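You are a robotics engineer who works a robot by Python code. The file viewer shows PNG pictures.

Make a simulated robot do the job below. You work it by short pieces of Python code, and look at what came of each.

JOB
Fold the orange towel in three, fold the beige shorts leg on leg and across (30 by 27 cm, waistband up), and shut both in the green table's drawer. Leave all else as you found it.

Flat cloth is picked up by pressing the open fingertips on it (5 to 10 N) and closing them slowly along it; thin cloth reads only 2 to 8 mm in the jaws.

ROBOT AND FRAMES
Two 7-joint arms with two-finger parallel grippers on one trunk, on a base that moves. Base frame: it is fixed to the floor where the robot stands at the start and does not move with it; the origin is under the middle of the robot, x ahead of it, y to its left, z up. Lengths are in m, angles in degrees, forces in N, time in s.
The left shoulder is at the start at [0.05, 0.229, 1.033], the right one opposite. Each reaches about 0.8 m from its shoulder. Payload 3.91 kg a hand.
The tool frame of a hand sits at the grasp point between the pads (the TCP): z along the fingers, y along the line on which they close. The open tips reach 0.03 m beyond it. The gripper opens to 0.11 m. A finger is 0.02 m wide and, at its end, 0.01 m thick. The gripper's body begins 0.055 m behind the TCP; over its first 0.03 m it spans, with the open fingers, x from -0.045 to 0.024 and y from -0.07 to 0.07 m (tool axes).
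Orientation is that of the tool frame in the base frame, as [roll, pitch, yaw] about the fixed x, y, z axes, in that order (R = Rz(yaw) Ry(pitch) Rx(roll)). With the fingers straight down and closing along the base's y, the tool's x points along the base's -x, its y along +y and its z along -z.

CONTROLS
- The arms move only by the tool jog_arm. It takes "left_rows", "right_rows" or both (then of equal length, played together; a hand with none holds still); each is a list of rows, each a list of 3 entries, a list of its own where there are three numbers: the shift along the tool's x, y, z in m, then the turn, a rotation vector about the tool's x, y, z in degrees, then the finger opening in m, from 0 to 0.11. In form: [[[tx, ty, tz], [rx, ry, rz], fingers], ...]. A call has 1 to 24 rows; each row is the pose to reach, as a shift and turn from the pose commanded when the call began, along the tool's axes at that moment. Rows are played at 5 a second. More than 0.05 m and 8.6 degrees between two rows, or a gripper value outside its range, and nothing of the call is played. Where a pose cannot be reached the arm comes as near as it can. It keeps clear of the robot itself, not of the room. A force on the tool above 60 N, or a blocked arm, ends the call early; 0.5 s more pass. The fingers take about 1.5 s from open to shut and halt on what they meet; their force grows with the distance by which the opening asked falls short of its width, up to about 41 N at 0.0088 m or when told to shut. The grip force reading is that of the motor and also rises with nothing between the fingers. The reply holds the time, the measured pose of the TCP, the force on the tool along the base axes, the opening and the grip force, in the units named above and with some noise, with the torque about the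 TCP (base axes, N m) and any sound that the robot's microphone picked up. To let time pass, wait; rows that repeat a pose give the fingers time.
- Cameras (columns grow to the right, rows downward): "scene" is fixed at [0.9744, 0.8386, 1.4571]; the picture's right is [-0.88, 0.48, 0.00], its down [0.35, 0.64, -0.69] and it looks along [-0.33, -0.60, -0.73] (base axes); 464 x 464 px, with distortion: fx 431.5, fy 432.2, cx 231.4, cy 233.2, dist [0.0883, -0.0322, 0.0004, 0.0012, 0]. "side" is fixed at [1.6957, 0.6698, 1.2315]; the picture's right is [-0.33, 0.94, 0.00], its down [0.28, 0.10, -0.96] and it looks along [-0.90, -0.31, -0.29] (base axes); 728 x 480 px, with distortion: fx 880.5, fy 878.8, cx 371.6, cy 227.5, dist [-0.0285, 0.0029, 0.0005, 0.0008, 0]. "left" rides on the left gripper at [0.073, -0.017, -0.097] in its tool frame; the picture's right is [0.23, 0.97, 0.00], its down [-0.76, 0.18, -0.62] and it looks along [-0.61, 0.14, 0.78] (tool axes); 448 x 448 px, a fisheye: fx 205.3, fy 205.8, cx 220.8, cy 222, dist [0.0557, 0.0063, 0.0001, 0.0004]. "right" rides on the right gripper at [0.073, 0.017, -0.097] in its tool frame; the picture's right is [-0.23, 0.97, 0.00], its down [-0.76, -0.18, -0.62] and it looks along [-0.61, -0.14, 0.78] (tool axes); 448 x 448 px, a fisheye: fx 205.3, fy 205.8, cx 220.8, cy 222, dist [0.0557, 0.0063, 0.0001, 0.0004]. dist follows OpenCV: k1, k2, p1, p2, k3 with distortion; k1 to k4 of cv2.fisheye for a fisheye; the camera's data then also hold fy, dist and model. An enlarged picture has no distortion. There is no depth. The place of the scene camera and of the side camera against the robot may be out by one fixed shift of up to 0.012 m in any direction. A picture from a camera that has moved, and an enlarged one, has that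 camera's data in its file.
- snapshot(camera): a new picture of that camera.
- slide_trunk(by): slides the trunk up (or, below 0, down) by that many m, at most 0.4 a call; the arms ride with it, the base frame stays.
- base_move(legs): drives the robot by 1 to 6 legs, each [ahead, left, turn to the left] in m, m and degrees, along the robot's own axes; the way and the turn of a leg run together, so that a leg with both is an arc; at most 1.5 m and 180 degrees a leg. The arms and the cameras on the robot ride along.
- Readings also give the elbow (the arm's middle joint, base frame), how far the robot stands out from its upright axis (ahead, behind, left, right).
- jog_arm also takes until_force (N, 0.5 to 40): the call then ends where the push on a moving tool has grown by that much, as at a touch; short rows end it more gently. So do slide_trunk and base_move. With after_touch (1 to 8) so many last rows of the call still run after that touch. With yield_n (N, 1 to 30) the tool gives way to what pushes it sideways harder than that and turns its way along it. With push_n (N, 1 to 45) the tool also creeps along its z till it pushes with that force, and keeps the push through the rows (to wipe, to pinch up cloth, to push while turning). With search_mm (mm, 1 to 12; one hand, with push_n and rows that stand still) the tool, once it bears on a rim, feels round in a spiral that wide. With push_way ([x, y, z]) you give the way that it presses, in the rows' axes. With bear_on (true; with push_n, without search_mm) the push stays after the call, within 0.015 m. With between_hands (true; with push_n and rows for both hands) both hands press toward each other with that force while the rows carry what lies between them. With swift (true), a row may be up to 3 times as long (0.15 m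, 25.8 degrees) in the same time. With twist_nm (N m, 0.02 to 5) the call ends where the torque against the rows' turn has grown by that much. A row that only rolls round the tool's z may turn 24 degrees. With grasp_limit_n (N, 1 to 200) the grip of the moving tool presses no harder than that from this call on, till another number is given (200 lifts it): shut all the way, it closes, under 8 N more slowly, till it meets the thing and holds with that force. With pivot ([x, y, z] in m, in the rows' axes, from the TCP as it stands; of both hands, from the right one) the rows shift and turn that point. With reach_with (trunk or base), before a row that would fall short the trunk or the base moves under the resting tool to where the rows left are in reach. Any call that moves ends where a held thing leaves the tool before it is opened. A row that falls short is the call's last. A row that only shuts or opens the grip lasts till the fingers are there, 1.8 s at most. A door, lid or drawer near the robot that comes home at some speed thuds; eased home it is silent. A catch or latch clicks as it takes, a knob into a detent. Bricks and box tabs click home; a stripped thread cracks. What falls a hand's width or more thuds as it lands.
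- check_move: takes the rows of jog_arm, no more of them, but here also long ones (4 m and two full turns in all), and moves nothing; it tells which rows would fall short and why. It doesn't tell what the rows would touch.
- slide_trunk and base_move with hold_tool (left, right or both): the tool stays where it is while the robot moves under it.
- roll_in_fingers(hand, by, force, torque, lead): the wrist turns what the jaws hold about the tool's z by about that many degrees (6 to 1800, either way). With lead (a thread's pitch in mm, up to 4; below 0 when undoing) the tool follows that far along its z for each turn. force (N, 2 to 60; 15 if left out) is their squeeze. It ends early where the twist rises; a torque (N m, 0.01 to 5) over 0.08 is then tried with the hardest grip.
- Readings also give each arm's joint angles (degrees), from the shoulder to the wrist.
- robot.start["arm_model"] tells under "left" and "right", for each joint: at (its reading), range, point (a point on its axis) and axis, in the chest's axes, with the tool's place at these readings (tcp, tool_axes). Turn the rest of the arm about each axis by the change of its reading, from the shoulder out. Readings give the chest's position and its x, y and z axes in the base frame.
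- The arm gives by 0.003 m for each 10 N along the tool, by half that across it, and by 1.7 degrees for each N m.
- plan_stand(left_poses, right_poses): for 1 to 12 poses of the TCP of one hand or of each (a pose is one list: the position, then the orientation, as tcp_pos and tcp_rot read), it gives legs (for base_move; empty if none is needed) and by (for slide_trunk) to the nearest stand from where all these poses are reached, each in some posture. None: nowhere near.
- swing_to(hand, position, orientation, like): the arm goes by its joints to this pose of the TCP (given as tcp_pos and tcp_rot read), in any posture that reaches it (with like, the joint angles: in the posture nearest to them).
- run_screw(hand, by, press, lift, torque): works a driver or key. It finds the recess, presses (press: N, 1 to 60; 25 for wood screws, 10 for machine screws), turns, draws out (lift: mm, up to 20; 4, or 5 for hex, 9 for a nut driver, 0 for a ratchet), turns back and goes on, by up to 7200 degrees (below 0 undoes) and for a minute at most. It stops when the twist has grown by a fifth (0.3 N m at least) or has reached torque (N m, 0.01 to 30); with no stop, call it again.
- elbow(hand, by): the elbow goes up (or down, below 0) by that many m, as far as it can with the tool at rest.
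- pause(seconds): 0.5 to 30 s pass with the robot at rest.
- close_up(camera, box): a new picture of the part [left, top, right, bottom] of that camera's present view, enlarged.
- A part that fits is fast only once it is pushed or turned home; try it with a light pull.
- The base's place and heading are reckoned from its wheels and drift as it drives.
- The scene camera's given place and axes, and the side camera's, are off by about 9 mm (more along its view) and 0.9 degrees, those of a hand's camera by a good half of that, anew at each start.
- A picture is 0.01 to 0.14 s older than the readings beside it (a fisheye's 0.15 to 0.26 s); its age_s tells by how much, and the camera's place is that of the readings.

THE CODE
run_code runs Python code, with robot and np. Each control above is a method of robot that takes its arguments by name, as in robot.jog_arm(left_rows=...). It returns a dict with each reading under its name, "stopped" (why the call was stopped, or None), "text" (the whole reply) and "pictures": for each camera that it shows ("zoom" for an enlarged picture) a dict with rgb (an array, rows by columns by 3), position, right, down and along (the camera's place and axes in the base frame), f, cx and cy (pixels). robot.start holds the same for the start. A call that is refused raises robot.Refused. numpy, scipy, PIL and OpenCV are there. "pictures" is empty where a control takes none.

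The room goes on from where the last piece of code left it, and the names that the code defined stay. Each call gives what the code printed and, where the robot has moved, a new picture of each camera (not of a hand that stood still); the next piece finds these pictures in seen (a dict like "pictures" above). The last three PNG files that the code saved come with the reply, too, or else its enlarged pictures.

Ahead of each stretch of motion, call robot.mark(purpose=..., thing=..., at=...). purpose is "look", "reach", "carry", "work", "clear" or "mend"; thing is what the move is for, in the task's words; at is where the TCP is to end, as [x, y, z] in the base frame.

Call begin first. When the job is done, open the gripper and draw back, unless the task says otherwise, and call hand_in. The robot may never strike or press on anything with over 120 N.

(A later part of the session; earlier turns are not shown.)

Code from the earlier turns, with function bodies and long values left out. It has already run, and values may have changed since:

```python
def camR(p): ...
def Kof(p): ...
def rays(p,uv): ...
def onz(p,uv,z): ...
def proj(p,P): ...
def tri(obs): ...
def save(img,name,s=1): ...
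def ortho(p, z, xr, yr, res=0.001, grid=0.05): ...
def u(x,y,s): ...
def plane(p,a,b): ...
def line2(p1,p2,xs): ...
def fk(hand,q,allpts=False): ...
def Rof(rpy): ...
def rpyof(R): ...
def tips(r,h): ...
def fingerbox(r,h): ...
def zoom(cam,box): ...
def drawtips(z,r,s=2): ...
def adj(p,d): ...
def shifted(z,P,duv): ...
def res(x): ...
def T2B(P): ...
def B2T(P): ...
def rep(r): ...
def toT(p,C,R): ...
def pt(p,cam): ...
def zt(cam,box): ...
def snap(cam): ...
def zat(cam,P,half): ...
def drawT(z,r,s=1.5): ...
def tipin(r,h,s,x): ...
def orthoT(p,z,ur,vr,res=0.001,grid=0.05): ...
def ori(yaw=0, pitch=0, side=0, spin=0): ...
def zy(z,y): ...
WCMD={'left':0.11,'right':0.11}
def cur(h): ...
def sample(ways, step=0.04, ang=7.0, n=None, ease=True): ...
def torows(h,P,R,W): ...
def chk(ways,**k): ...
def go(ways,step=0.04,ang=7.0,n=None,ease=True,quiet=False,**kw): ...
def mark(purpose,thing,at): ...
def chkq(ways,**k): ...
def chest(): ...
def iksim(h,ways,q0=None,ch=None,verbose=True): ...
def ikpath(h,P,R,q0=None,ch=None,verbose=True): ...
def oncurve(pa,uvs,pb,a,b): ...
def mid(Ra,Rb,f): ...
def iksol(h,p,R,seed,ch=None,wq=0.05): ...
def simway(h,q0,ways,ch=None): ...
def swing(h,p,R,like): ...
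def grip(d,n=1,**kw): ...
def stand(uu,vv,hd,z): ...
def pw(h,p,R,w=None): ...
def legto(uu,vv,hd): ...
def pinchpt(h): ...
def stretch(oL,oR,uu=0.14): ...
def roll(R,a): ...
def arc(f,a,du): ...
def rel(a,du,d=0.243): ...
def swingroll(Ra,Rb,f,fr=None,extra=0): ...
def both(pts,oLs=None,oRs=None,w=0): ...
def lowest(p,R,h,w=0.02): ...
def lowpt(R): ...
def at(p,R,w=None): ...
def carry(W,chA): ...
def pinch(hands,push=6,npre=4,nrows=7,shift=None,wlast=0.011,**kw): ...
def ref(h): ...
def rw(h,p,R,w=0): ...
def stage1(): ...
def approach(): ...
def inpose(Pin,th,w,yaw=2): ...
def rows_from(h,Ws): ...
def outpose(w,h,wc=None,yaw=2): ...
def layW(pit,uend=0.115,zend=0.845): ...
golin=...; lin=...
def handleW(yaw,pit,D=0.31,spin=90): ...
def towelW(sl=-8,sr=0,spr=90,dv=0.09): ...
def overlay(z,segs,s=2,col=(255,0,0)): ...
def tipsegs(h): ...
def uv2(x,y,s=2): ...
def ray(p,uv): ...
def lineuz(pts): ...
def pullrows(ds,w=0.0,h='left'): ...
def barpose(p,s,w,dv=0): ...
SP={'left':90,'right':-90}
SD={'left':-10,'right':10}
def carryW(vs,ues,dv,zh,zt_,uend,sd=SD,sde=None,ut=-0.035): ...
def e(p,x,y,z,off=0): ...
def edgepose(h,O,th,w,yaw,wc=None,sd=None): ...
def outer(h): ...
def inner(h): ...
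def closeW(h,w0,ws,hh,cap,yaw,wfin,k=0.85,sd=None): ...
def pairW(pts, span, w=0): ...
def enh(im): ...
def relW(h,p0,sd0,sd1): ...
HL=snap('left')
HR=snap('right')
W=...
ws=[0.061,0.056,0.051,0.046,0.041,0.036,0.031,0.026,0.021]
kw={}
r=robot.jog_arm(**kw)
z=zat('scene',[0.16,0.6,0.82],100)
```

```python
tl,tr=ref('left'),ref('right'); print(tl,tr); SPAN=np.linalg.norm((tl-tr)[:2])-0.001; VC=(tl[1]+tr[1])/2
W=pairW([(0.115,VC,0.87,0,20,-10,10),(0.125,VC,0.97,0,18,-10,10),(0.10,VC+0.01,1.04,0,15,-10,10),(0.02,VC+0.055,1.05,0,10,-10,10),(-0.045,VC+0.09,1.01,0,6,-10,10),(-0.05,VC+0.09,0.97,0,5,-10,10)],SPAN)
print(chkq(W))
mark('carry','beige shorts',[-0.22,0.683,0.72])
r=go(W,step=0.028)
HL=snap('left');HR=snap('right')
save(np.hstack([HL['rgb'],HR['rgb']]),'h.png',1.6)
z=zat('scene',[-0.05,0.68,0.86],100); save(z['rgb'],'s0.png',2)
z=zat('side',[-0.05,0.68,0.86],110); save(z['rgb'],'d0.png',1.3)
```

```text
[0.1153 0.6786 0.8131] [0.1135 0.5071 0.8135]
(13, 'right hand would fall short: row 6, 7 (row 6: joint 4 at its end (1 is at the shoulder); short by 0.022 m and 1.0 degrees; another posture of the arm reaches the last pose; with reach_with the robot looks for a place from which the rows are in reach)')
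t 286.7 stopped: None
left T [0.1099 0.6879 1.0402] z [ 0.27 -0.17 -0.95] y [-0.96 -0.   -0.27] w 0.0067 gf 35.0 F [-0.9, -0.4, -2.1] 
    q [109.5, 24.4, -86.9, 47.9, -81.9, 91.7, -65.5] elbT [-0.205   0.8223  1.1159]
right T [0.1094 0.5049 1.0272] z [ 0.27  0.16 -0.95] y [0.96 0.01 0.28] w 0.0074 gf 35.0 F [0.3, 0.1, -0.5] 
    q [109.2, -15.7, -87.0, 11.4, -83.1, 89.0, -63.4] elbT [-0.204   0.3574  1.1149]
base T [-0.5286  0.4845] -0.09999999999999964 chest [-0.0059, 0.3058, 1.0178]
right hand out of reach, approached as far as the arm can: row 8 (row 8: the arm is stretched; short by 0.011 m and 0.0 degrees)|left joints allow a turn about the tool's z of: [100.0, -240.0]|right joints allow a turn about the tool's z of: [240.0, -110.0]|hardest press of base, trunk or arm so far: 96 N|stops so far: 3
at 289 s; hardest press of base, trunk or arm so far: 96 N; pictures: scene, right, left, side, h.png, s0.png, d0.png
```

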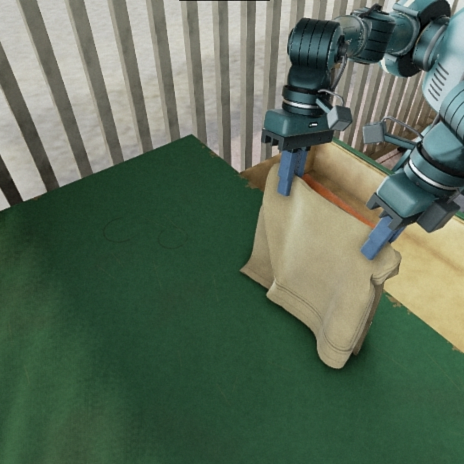

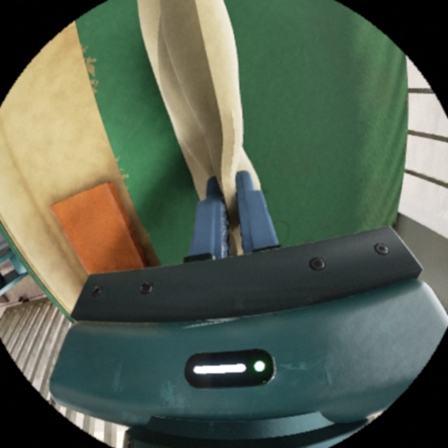

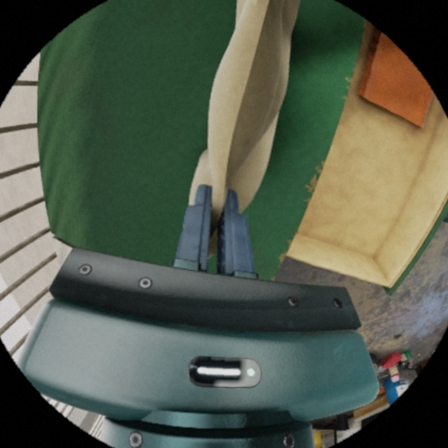

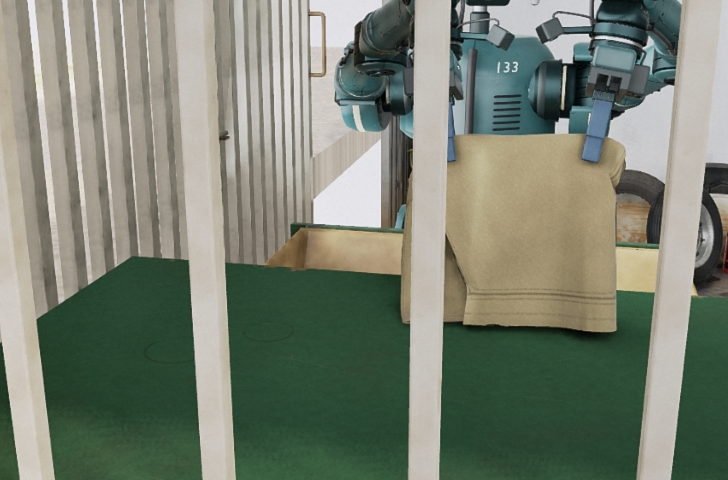

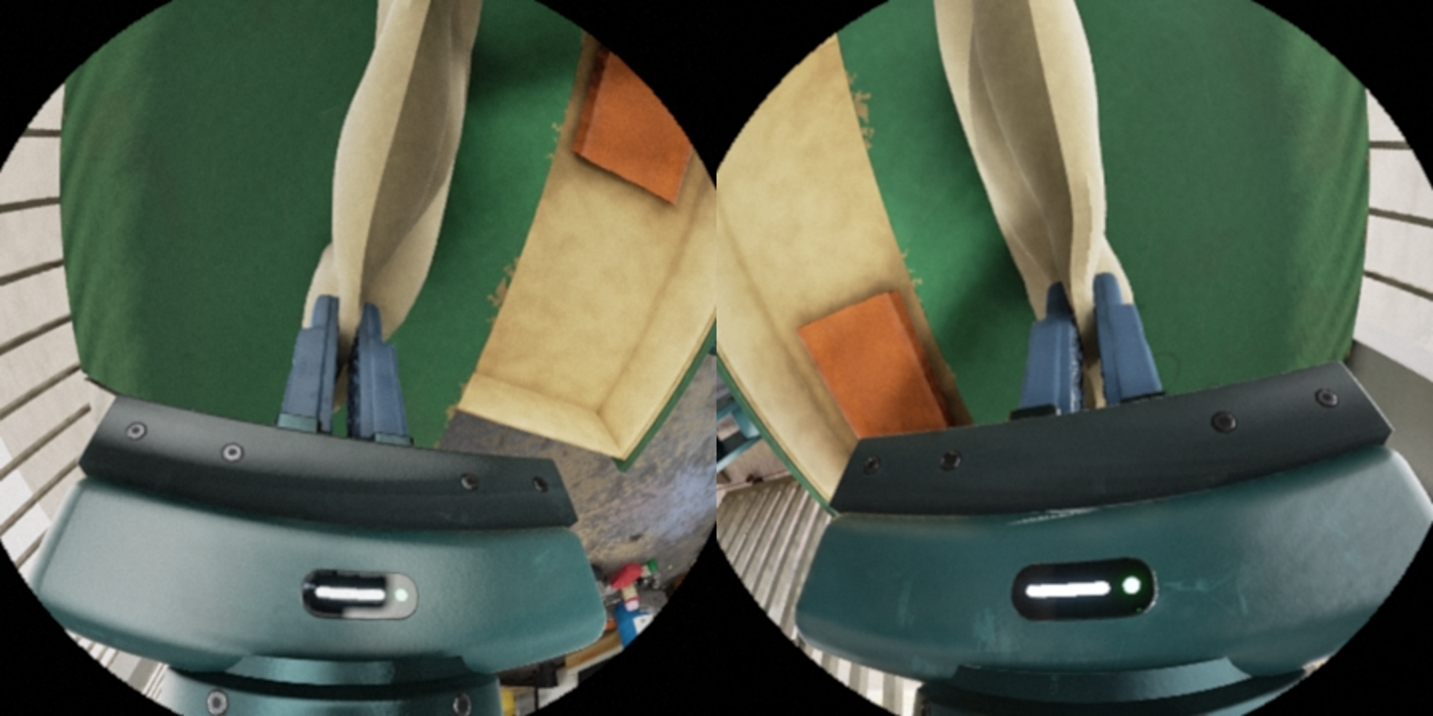

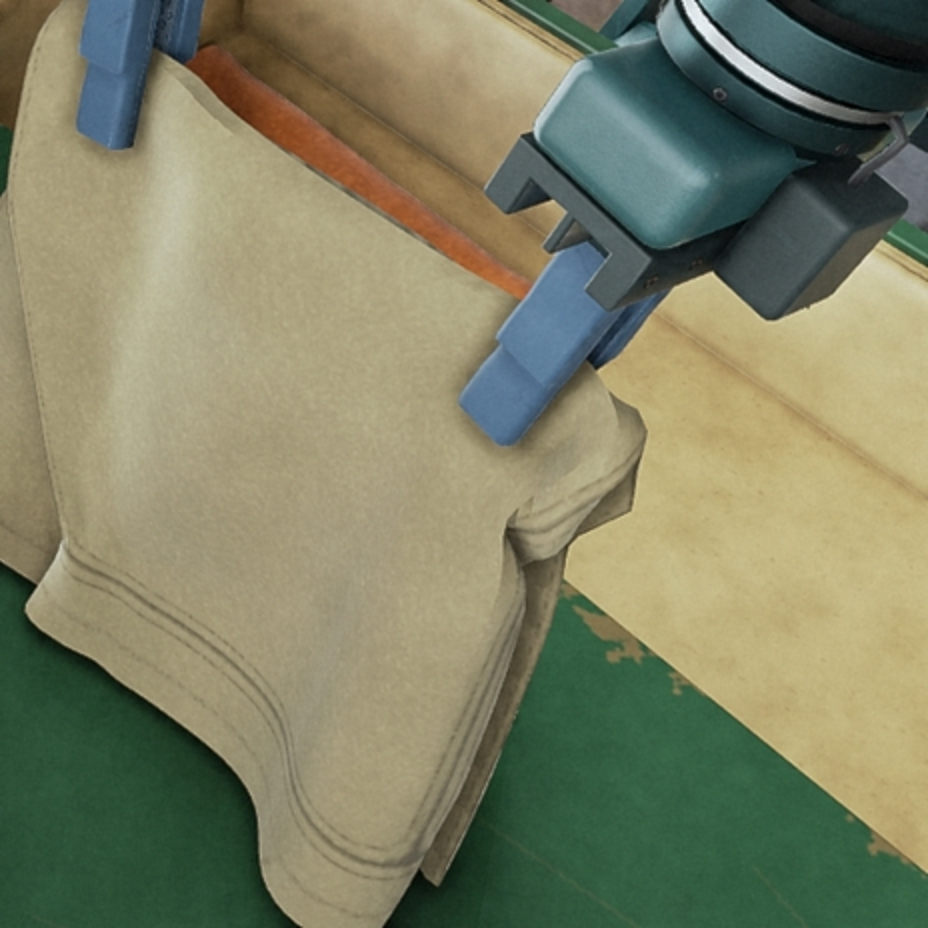

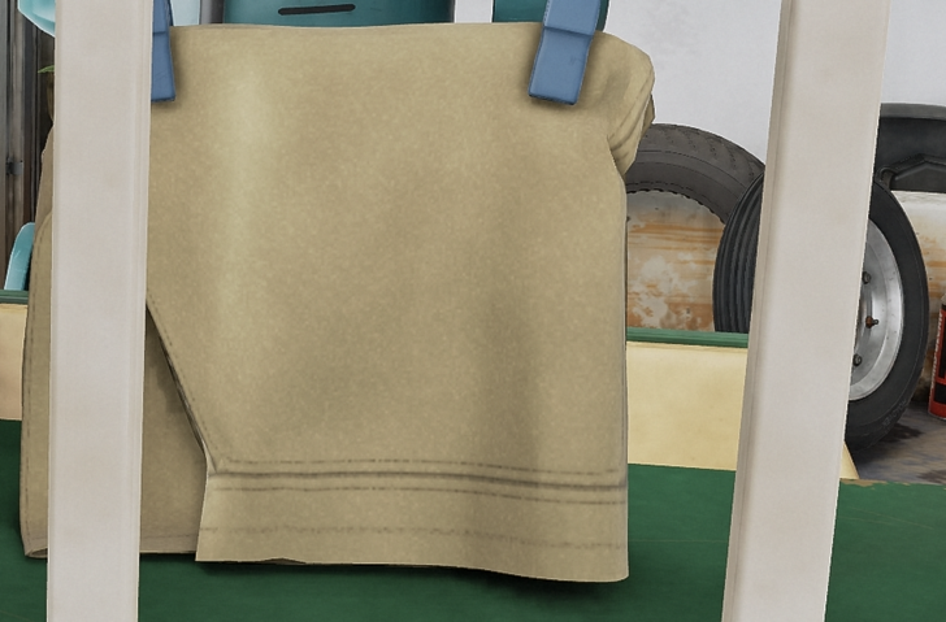

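```python
def gogate(W,**k):
    N,t=chkq(W); print(N,t)
    if t.startswith('every'): return go(W,**k)
W=pairW([(0.075,VC+0.002,1.03,0,17,-10,10),(0.01,VC+0.035,1.04,0,14,-10,10),(-0.045,VC+0.085,1.015,0,9,-10,10),(-0.05,VC+0.09,0.97,0,6,-10,10)],SPAN)
r=gogate(W,step=0.026)
HL=snap('left');HR=snap('right')
save(np.hstack([HL['rgb'],HR['rgb']]),'h.png',1.6)
z=zat('scene',[-0.05,0.68,0.86],100); save(z['rgb'],'s0.png',2)
z=zat('side',[-0.05,0.68,0.86],110); save(z['rgb'],'d0.png',1.3)
```

```text
8 every row is in reach
t 292.0 stopped: None
left T [-0.0537  0.7739  0.9991] z [ 0.1  -0.18 -0.98] y [-0.99 -0.   -0.1 ] w 0.0067 gf 35.4 F [-0.9, 0.2, -1.6] 
    q [109.4, 58.0, -85.8, 93.2, -73.7, 98.8, -51.2] elbT [-0.3068  0.9644  1.079 ]
right T [-0.0536  0.5927  0.999 ] z [ 0.11  0.18 -0.98] y [ 0.99 -0.    0.11] w 0.0074 gf 35.1 F [0.0, 0.4, -0.5] 
    q [108.9, -2.8, -84.6, 65.7, -76.9, 89.8, -20.0] elbT [-0.1895  0.2889  1.12  ]
base T [-0.5286  0.4845] -0.09999999999999964 chest [-0.0062, 0.3061, 1.018]
left joints allow a turn about the tool's z of: [120.0, -230.0]|right joints allow a turn about the tool's z of: [200.0, -150.0]|hardest press of base, trunk or arm so far: 96 N|stops so far: 3
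at 294 s; hardest press of base, trunk or arm so far: 96 N; pictures: scene, right, left, side, h.png, s0.png, d0.png
```

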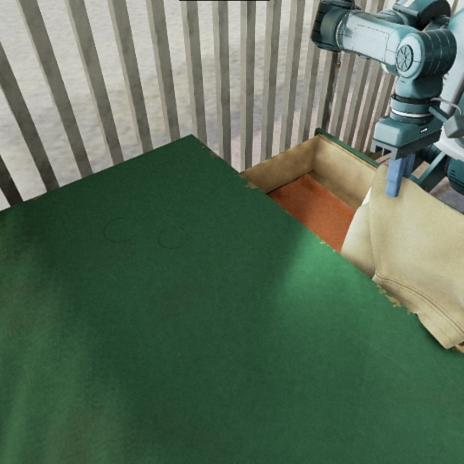

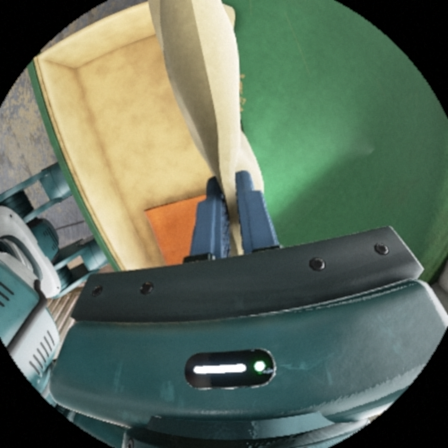

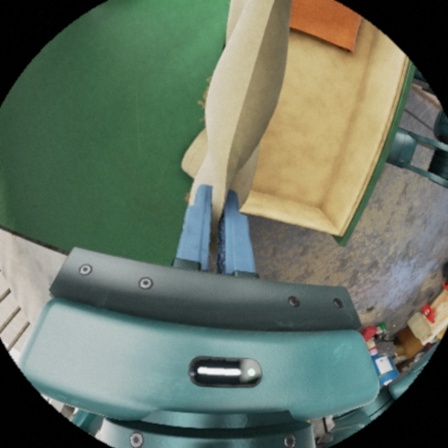

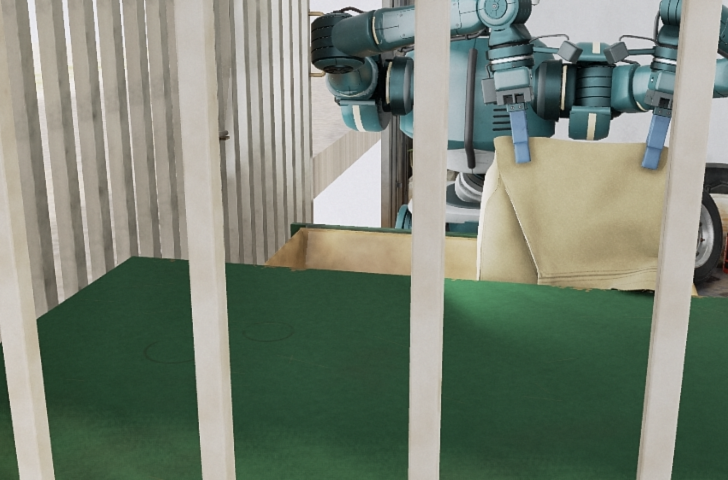

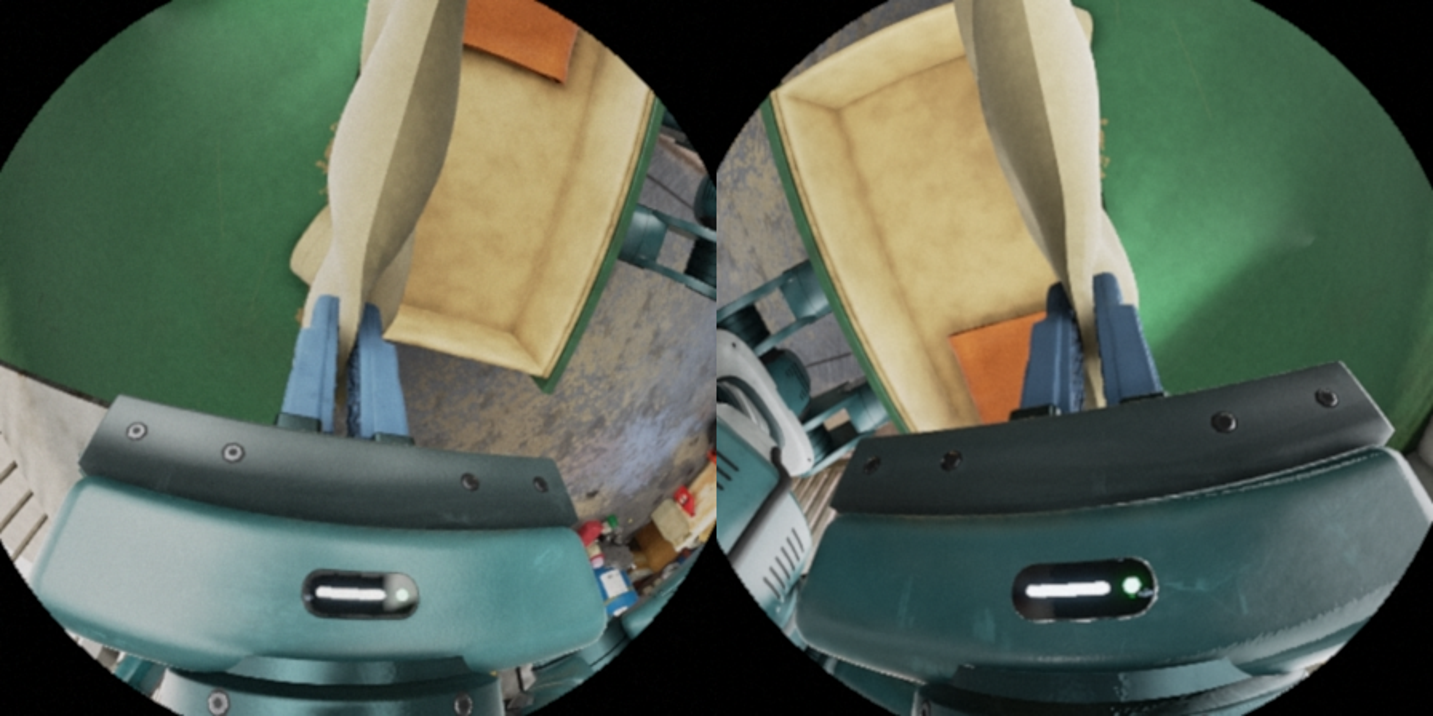

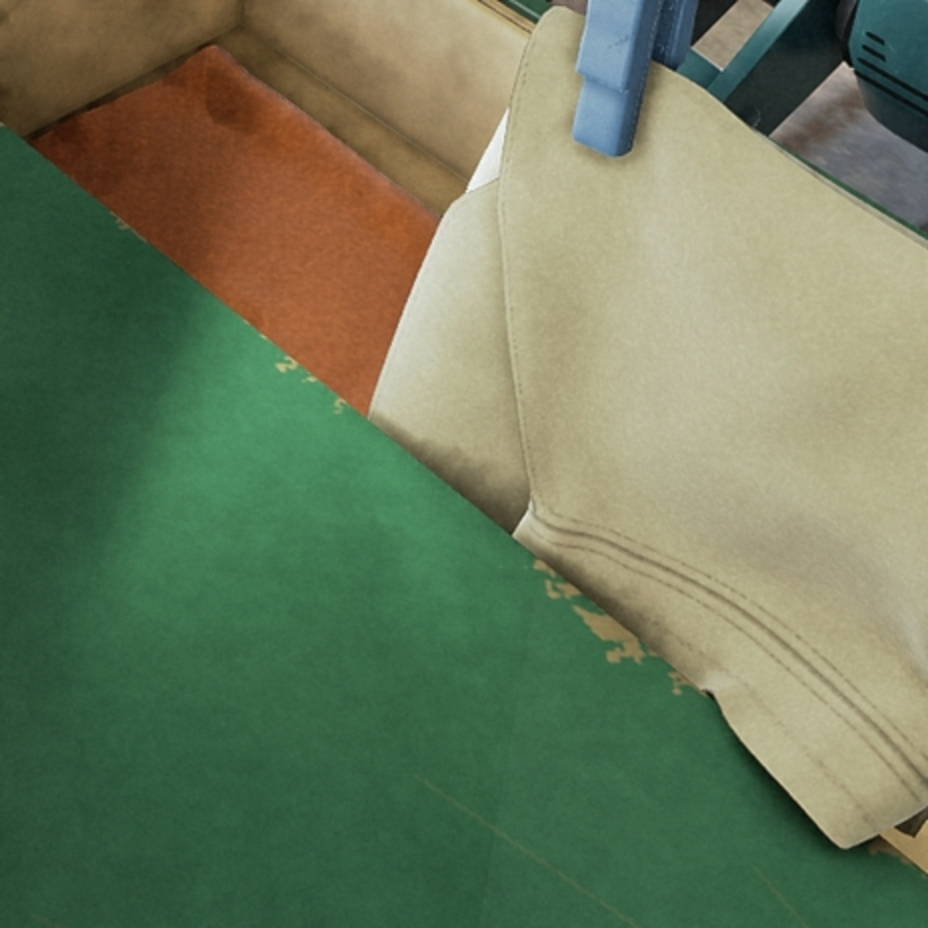

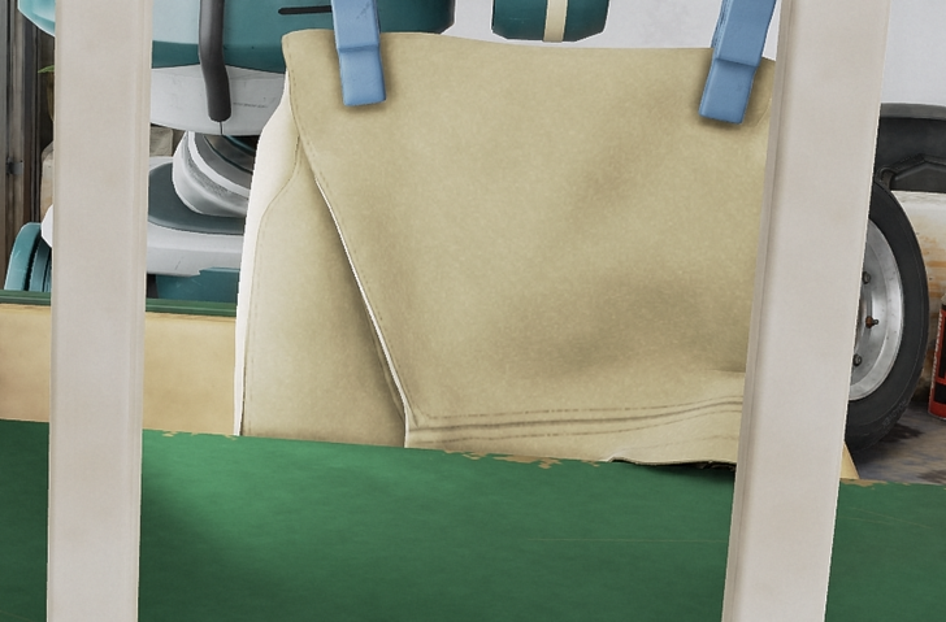

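```python
VC2=VC+0.088
W=pairW([(-0.105,VC2,0.975,0,5,-10,10),(-0.11,VC2,0.935,0,5,-10,10),(-0.075,VC2,0.905,0,6,-10,10),(-0.04,VC2,0.892,0,8,-10,10)],SPAN)
r=gogate(W,step=0.018)
HL=snap('left');HR=snap('right')
save(np.hstack([HL['rgb'],HR['rgb']]),'h.png',1.6)
z=zat('scene',[-0.05,0.68,0.82],100); save(z['rgb'],'s0.png',2)
z=zat('side',[-0.05,0.68,0.86],110); save(z['rgb'],'d0.png',1.3)
```

```text
6 every row is in reach
t 297.2 stopped: None
left T [-0.0453  0.771   0.9219] z [ 0.13 -0.18 -0.98] y [-0.99  0.   -0.14] w 0.0067 gf 35.4 F [-0.9, 0.5, -1.9] 
    q [103.4, 60.9, -91.3, 98.8, -78.9, 86.9, -51.7] elbT [-0.3136  0.9746  1.0561]
right T [-0.0443  0.5909  0.9217] z [ 0.13  0.17 -0.98] y [0.99 0.   0.13] w 0.0074 gf 35.3 F [0.0, 0.0, -0.9] 
    q [102.6, -1.0, -90.5, 71.1, -81.7, 81.8, -18.4] elbT [-0.1788  0.2795  1.086 ]
base T [-0.5286  0.4845] -0.09999999999999964 chest [-0.0062, 0.3061, 1.0181]
left joints allow a turn about the tool's z of: [120.0, -220.0]|right joints allow a turn about the tool's z of: [190.0, -150.0]|hardest press of base, trunk or arm so far: 96 N|stops so far: 3
at 299 s; hardest press of base, trunk or arm so far: 96 N; pictures: scene, right, left, side, h.png, s0.png, d0.png
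```

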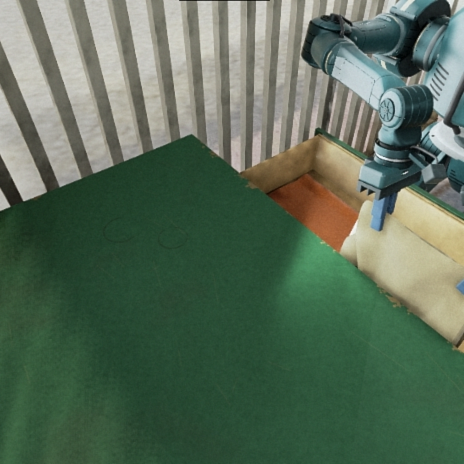

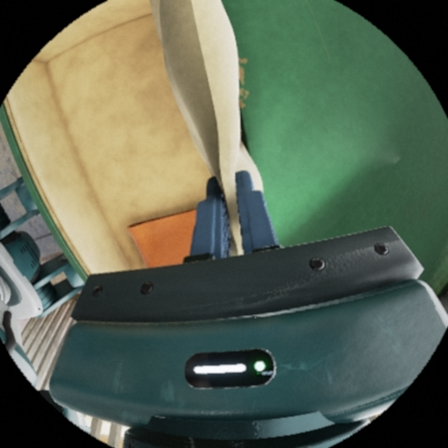

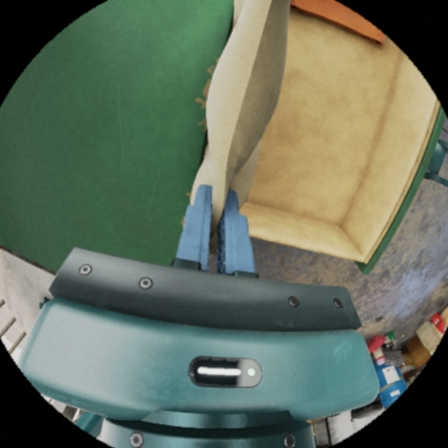

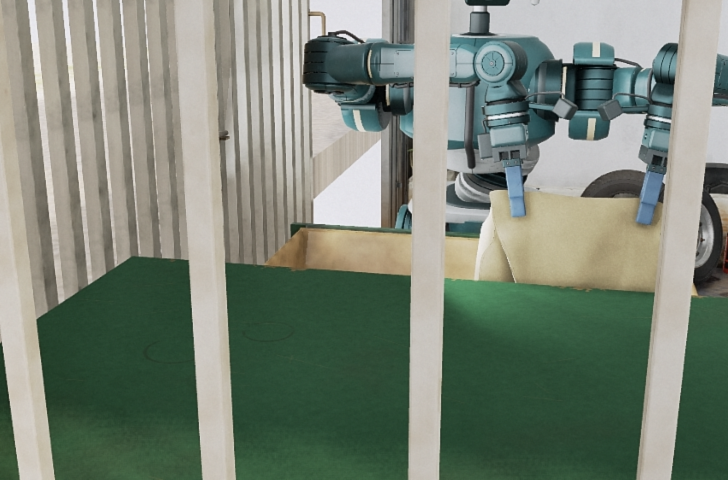

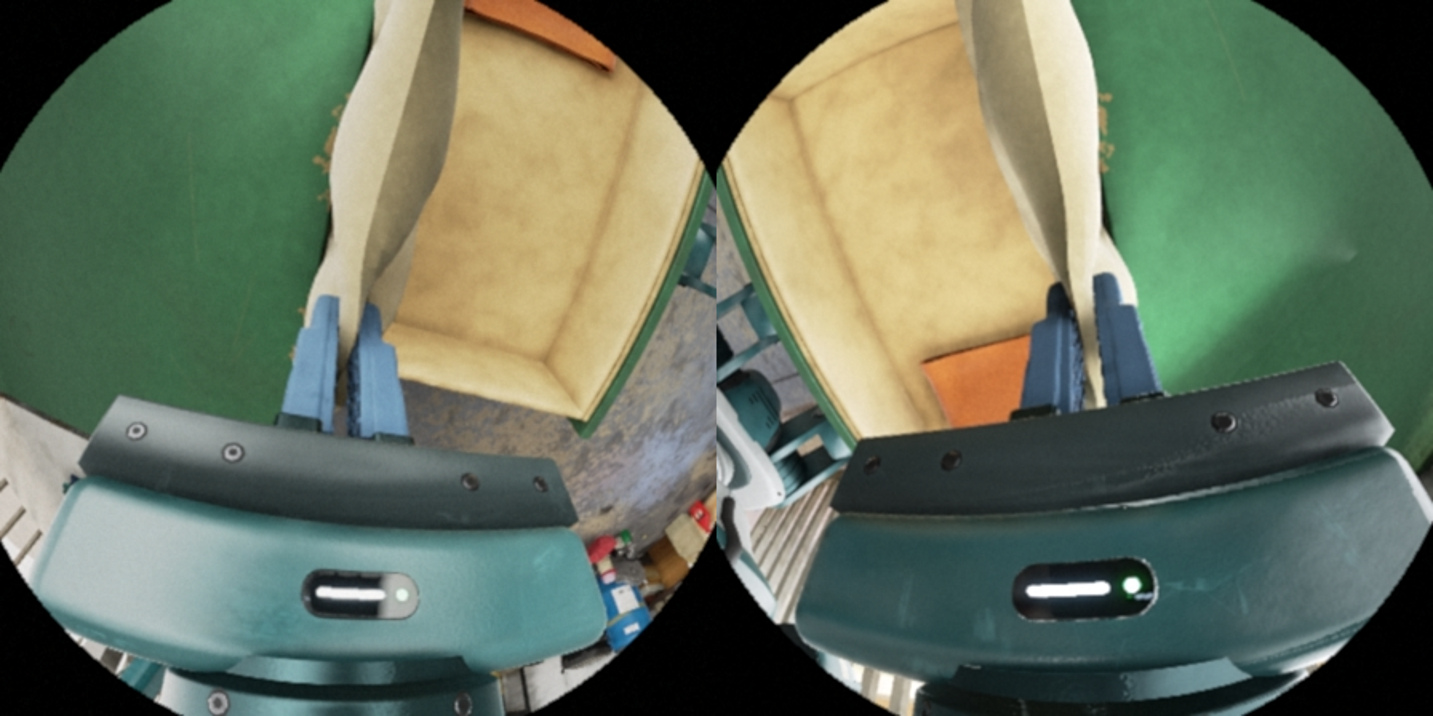

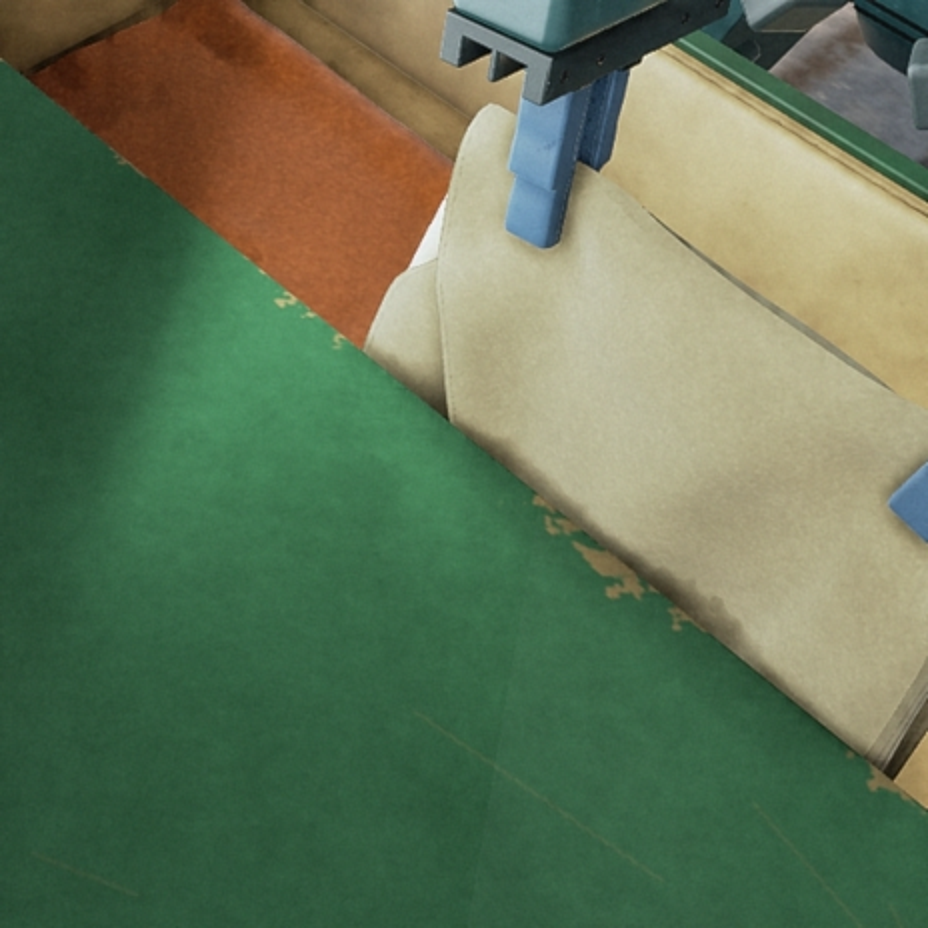

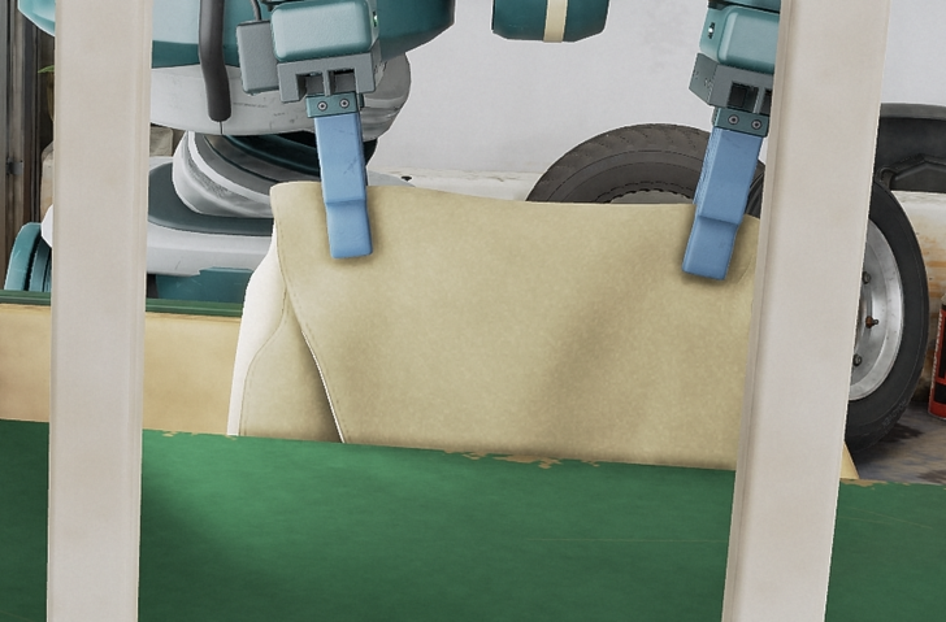

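```python
W=pairW([(-0.042,VC2,0.872,0,8,-10,10),(-0.075,VC2,0.838,0,7,-10,10),(-0.105,VC2,0.795,0,5,-10,10),(-0.15,VC2,0.748,0,2,-10,10),(-0.203,VC2,0.713,0,-4,-10,10),(-0.233,VC2,0.697,0,-8,-10,10)],SPAN)
r=gogate(W,step=0.02)
HL=snap('left');HR=snap('right')
save(np.hstack([HL['rgb'],HR['rgb']]),'h.png',1.6)
z=zat('scene',[-0.15,0.64,0.70],90); save(z['rgb'],'s0.png',2)
```

```text
9 every row is in reach
t 302.8 stopped: None
left T [-0.2284  0.7726  0.7267] z [-0.14 -0.17 -0.98] y [-0.99  0.    0.14] w 0.0067 gf 34.8 F [-0.3, 0.1, -0.6] 
    q [83.8, 78.8, -106.0, 126.8, -91.6, 70.9, -43.0] elbT [-0.3991  1.0135  1.0039]
right T [-0.2287  0.5905  0.726 ] z [-0.13  0.17 -0.98] y [ 0.99 -0.   -0.14] w 0.0072 gf 34.8 F [0.4, 0.5, 0.3] 
    q [83.4, 1.4, -103.5, 99.7, -92.6, 66.6, 8.7] elbT [-0.1734  0.2659  0.9778]
base T [-0.5286  0.4845] -0.09999999999999964 chest [-0.0063, 0.306, 1.0181]
left joints allow a turn about the tool's z of: [130.0, -210.0]|right joints allow a turn about the tool's z of: [160.0, -180.0]|hardest press of base, trunk or arm so far: 96 N|stops so far: 3
at 303 s; hardest press of base, trunk or arm so far: 96 N; pictures: scene, right, left, side, h.png, s0.png
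```

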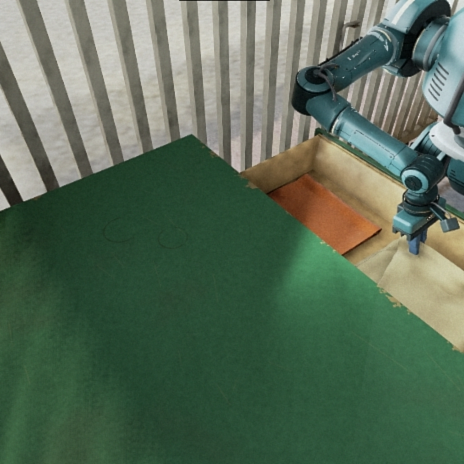

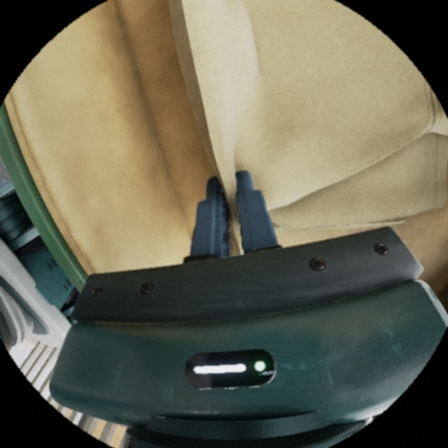

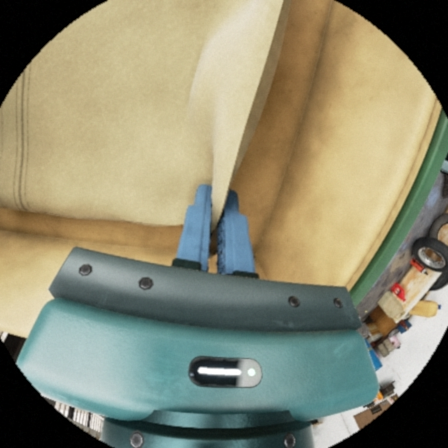

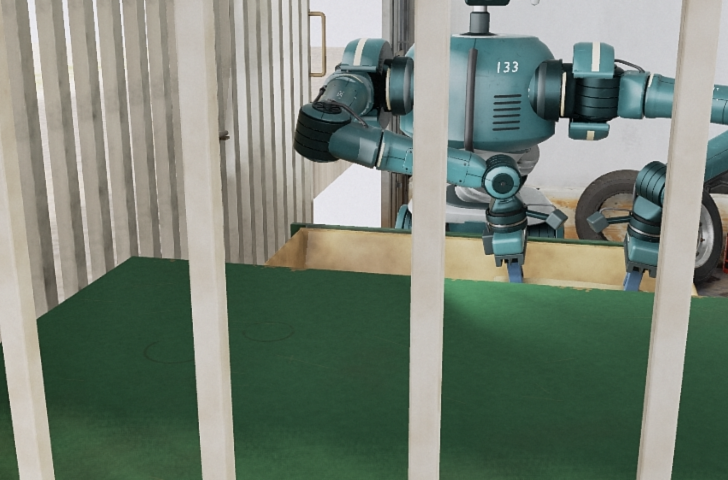

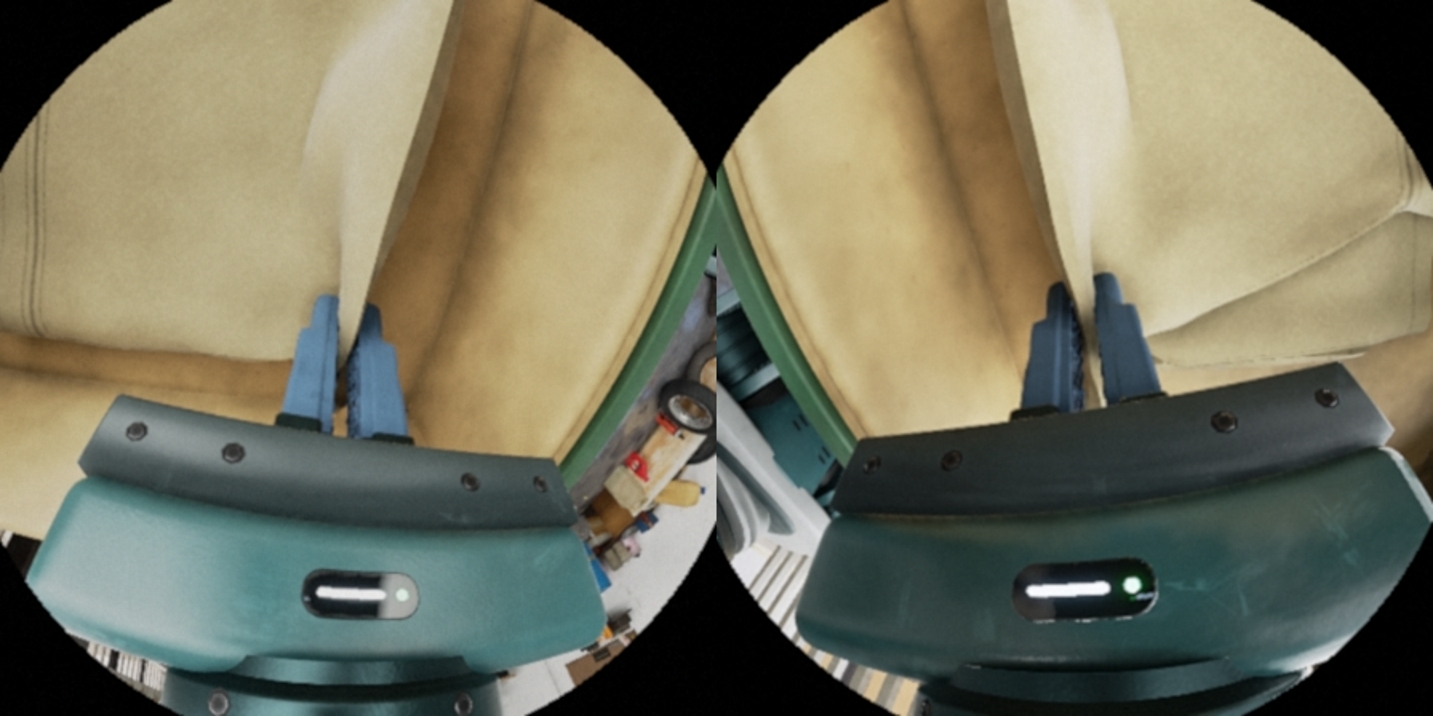

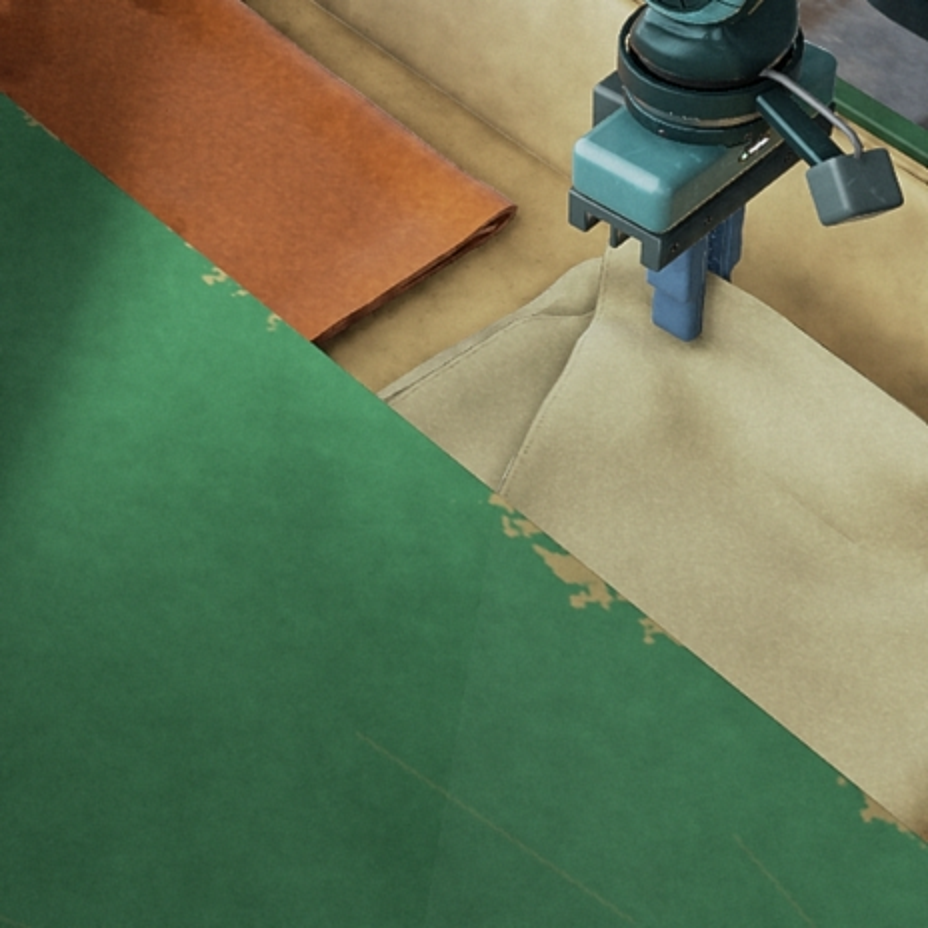

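```python
mark('clear','beige shorts',[-0.19,0.68,0.86])
def relW(h,p0):
    sd=SD[h]
    return [rw(h,p0+[-0.002,0,0.0],ori(0,-8,sd,SP[h]),0.03),rw(h,p0+[0.0,0,0.012],ori(0,-8,sd,SP[h]),0.062),rw(h,p0+[0.01,0,0.06],ori(0,-5,sd,SP[h]),0.065),rw(h,p0+[0.05,0.0,0.14],ori(0,4,sd,SP[h]),0.065)]
W={h:relW(h,ref(h)) for h in ('left','right')}
L={h:lin(h,Ws,[3,3,2,3]) for h,Ws in W.items()}
c=robot.check_move(**{h+'_rows':rows_from(h,l) for h,l in L.items()}); print(c['text'])
if c['text'].startswith('every'): r=golin(W,[3,3,2,3])
HL=snap('left');HR=snap('right')
save(np.hstack([HL['rgb'],HR['rgb']]),'h.png',1.6)
z=zat('scene',[-0.15,0.64,0.70],90); save(z['rgb'],'s0.png',2)
save(np.hstack([orthoT(HL,0.676,(-0.33,0.05),(0.47,0.88),res=0.0006),orthoT(HR,0.676,(-0.33,0.05),(0.47,0.88),res=0.0006)]),'o.png')
```

```text
every row is in reach
t 305.6 stopped: None
left T [-0.1848  0.7722  0.8673] z [ 0.06 -0.17 -0.98] y [-1.   -0.   -0.06] w 0.0638 gf 0.0 F [-0.9, 0.6, -0.3] 
    q [97.5, 80.8, -89.8, 129.2, -80.7, 85.4, -41.4] elbT [-0.408   1.0159  1.0252]
right T [-0.1845  0.5907  0.8662] z [ 0.07  0.18 -0.98] y [1.   0.   0.07] w 0.0634 gf 0.0 F [0.1, -0.2, 0.3] 
    q [100.1, 2.9, -92.5, 101.7, -85.8, 76.6, 8.3] elbT [-0.1753  0.2582  1.0699]
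base T [-0.5286  0.4845] -0.09999999999999964 chest [-0.0064, 0.306, 1.0162]
left joints allow a turn about the tool's z of: [130.0, -210.0]|right joints allow a turn about the tool's z of: [160.0, -180.0]|hardest press of base, trunk or arm so far: 96 N|stops so far: 3
at 306 s; hardest press of base, trunk or arm so far: 96 N; pictures: scene, right, left, side, h.png, s0.png, o.png
```

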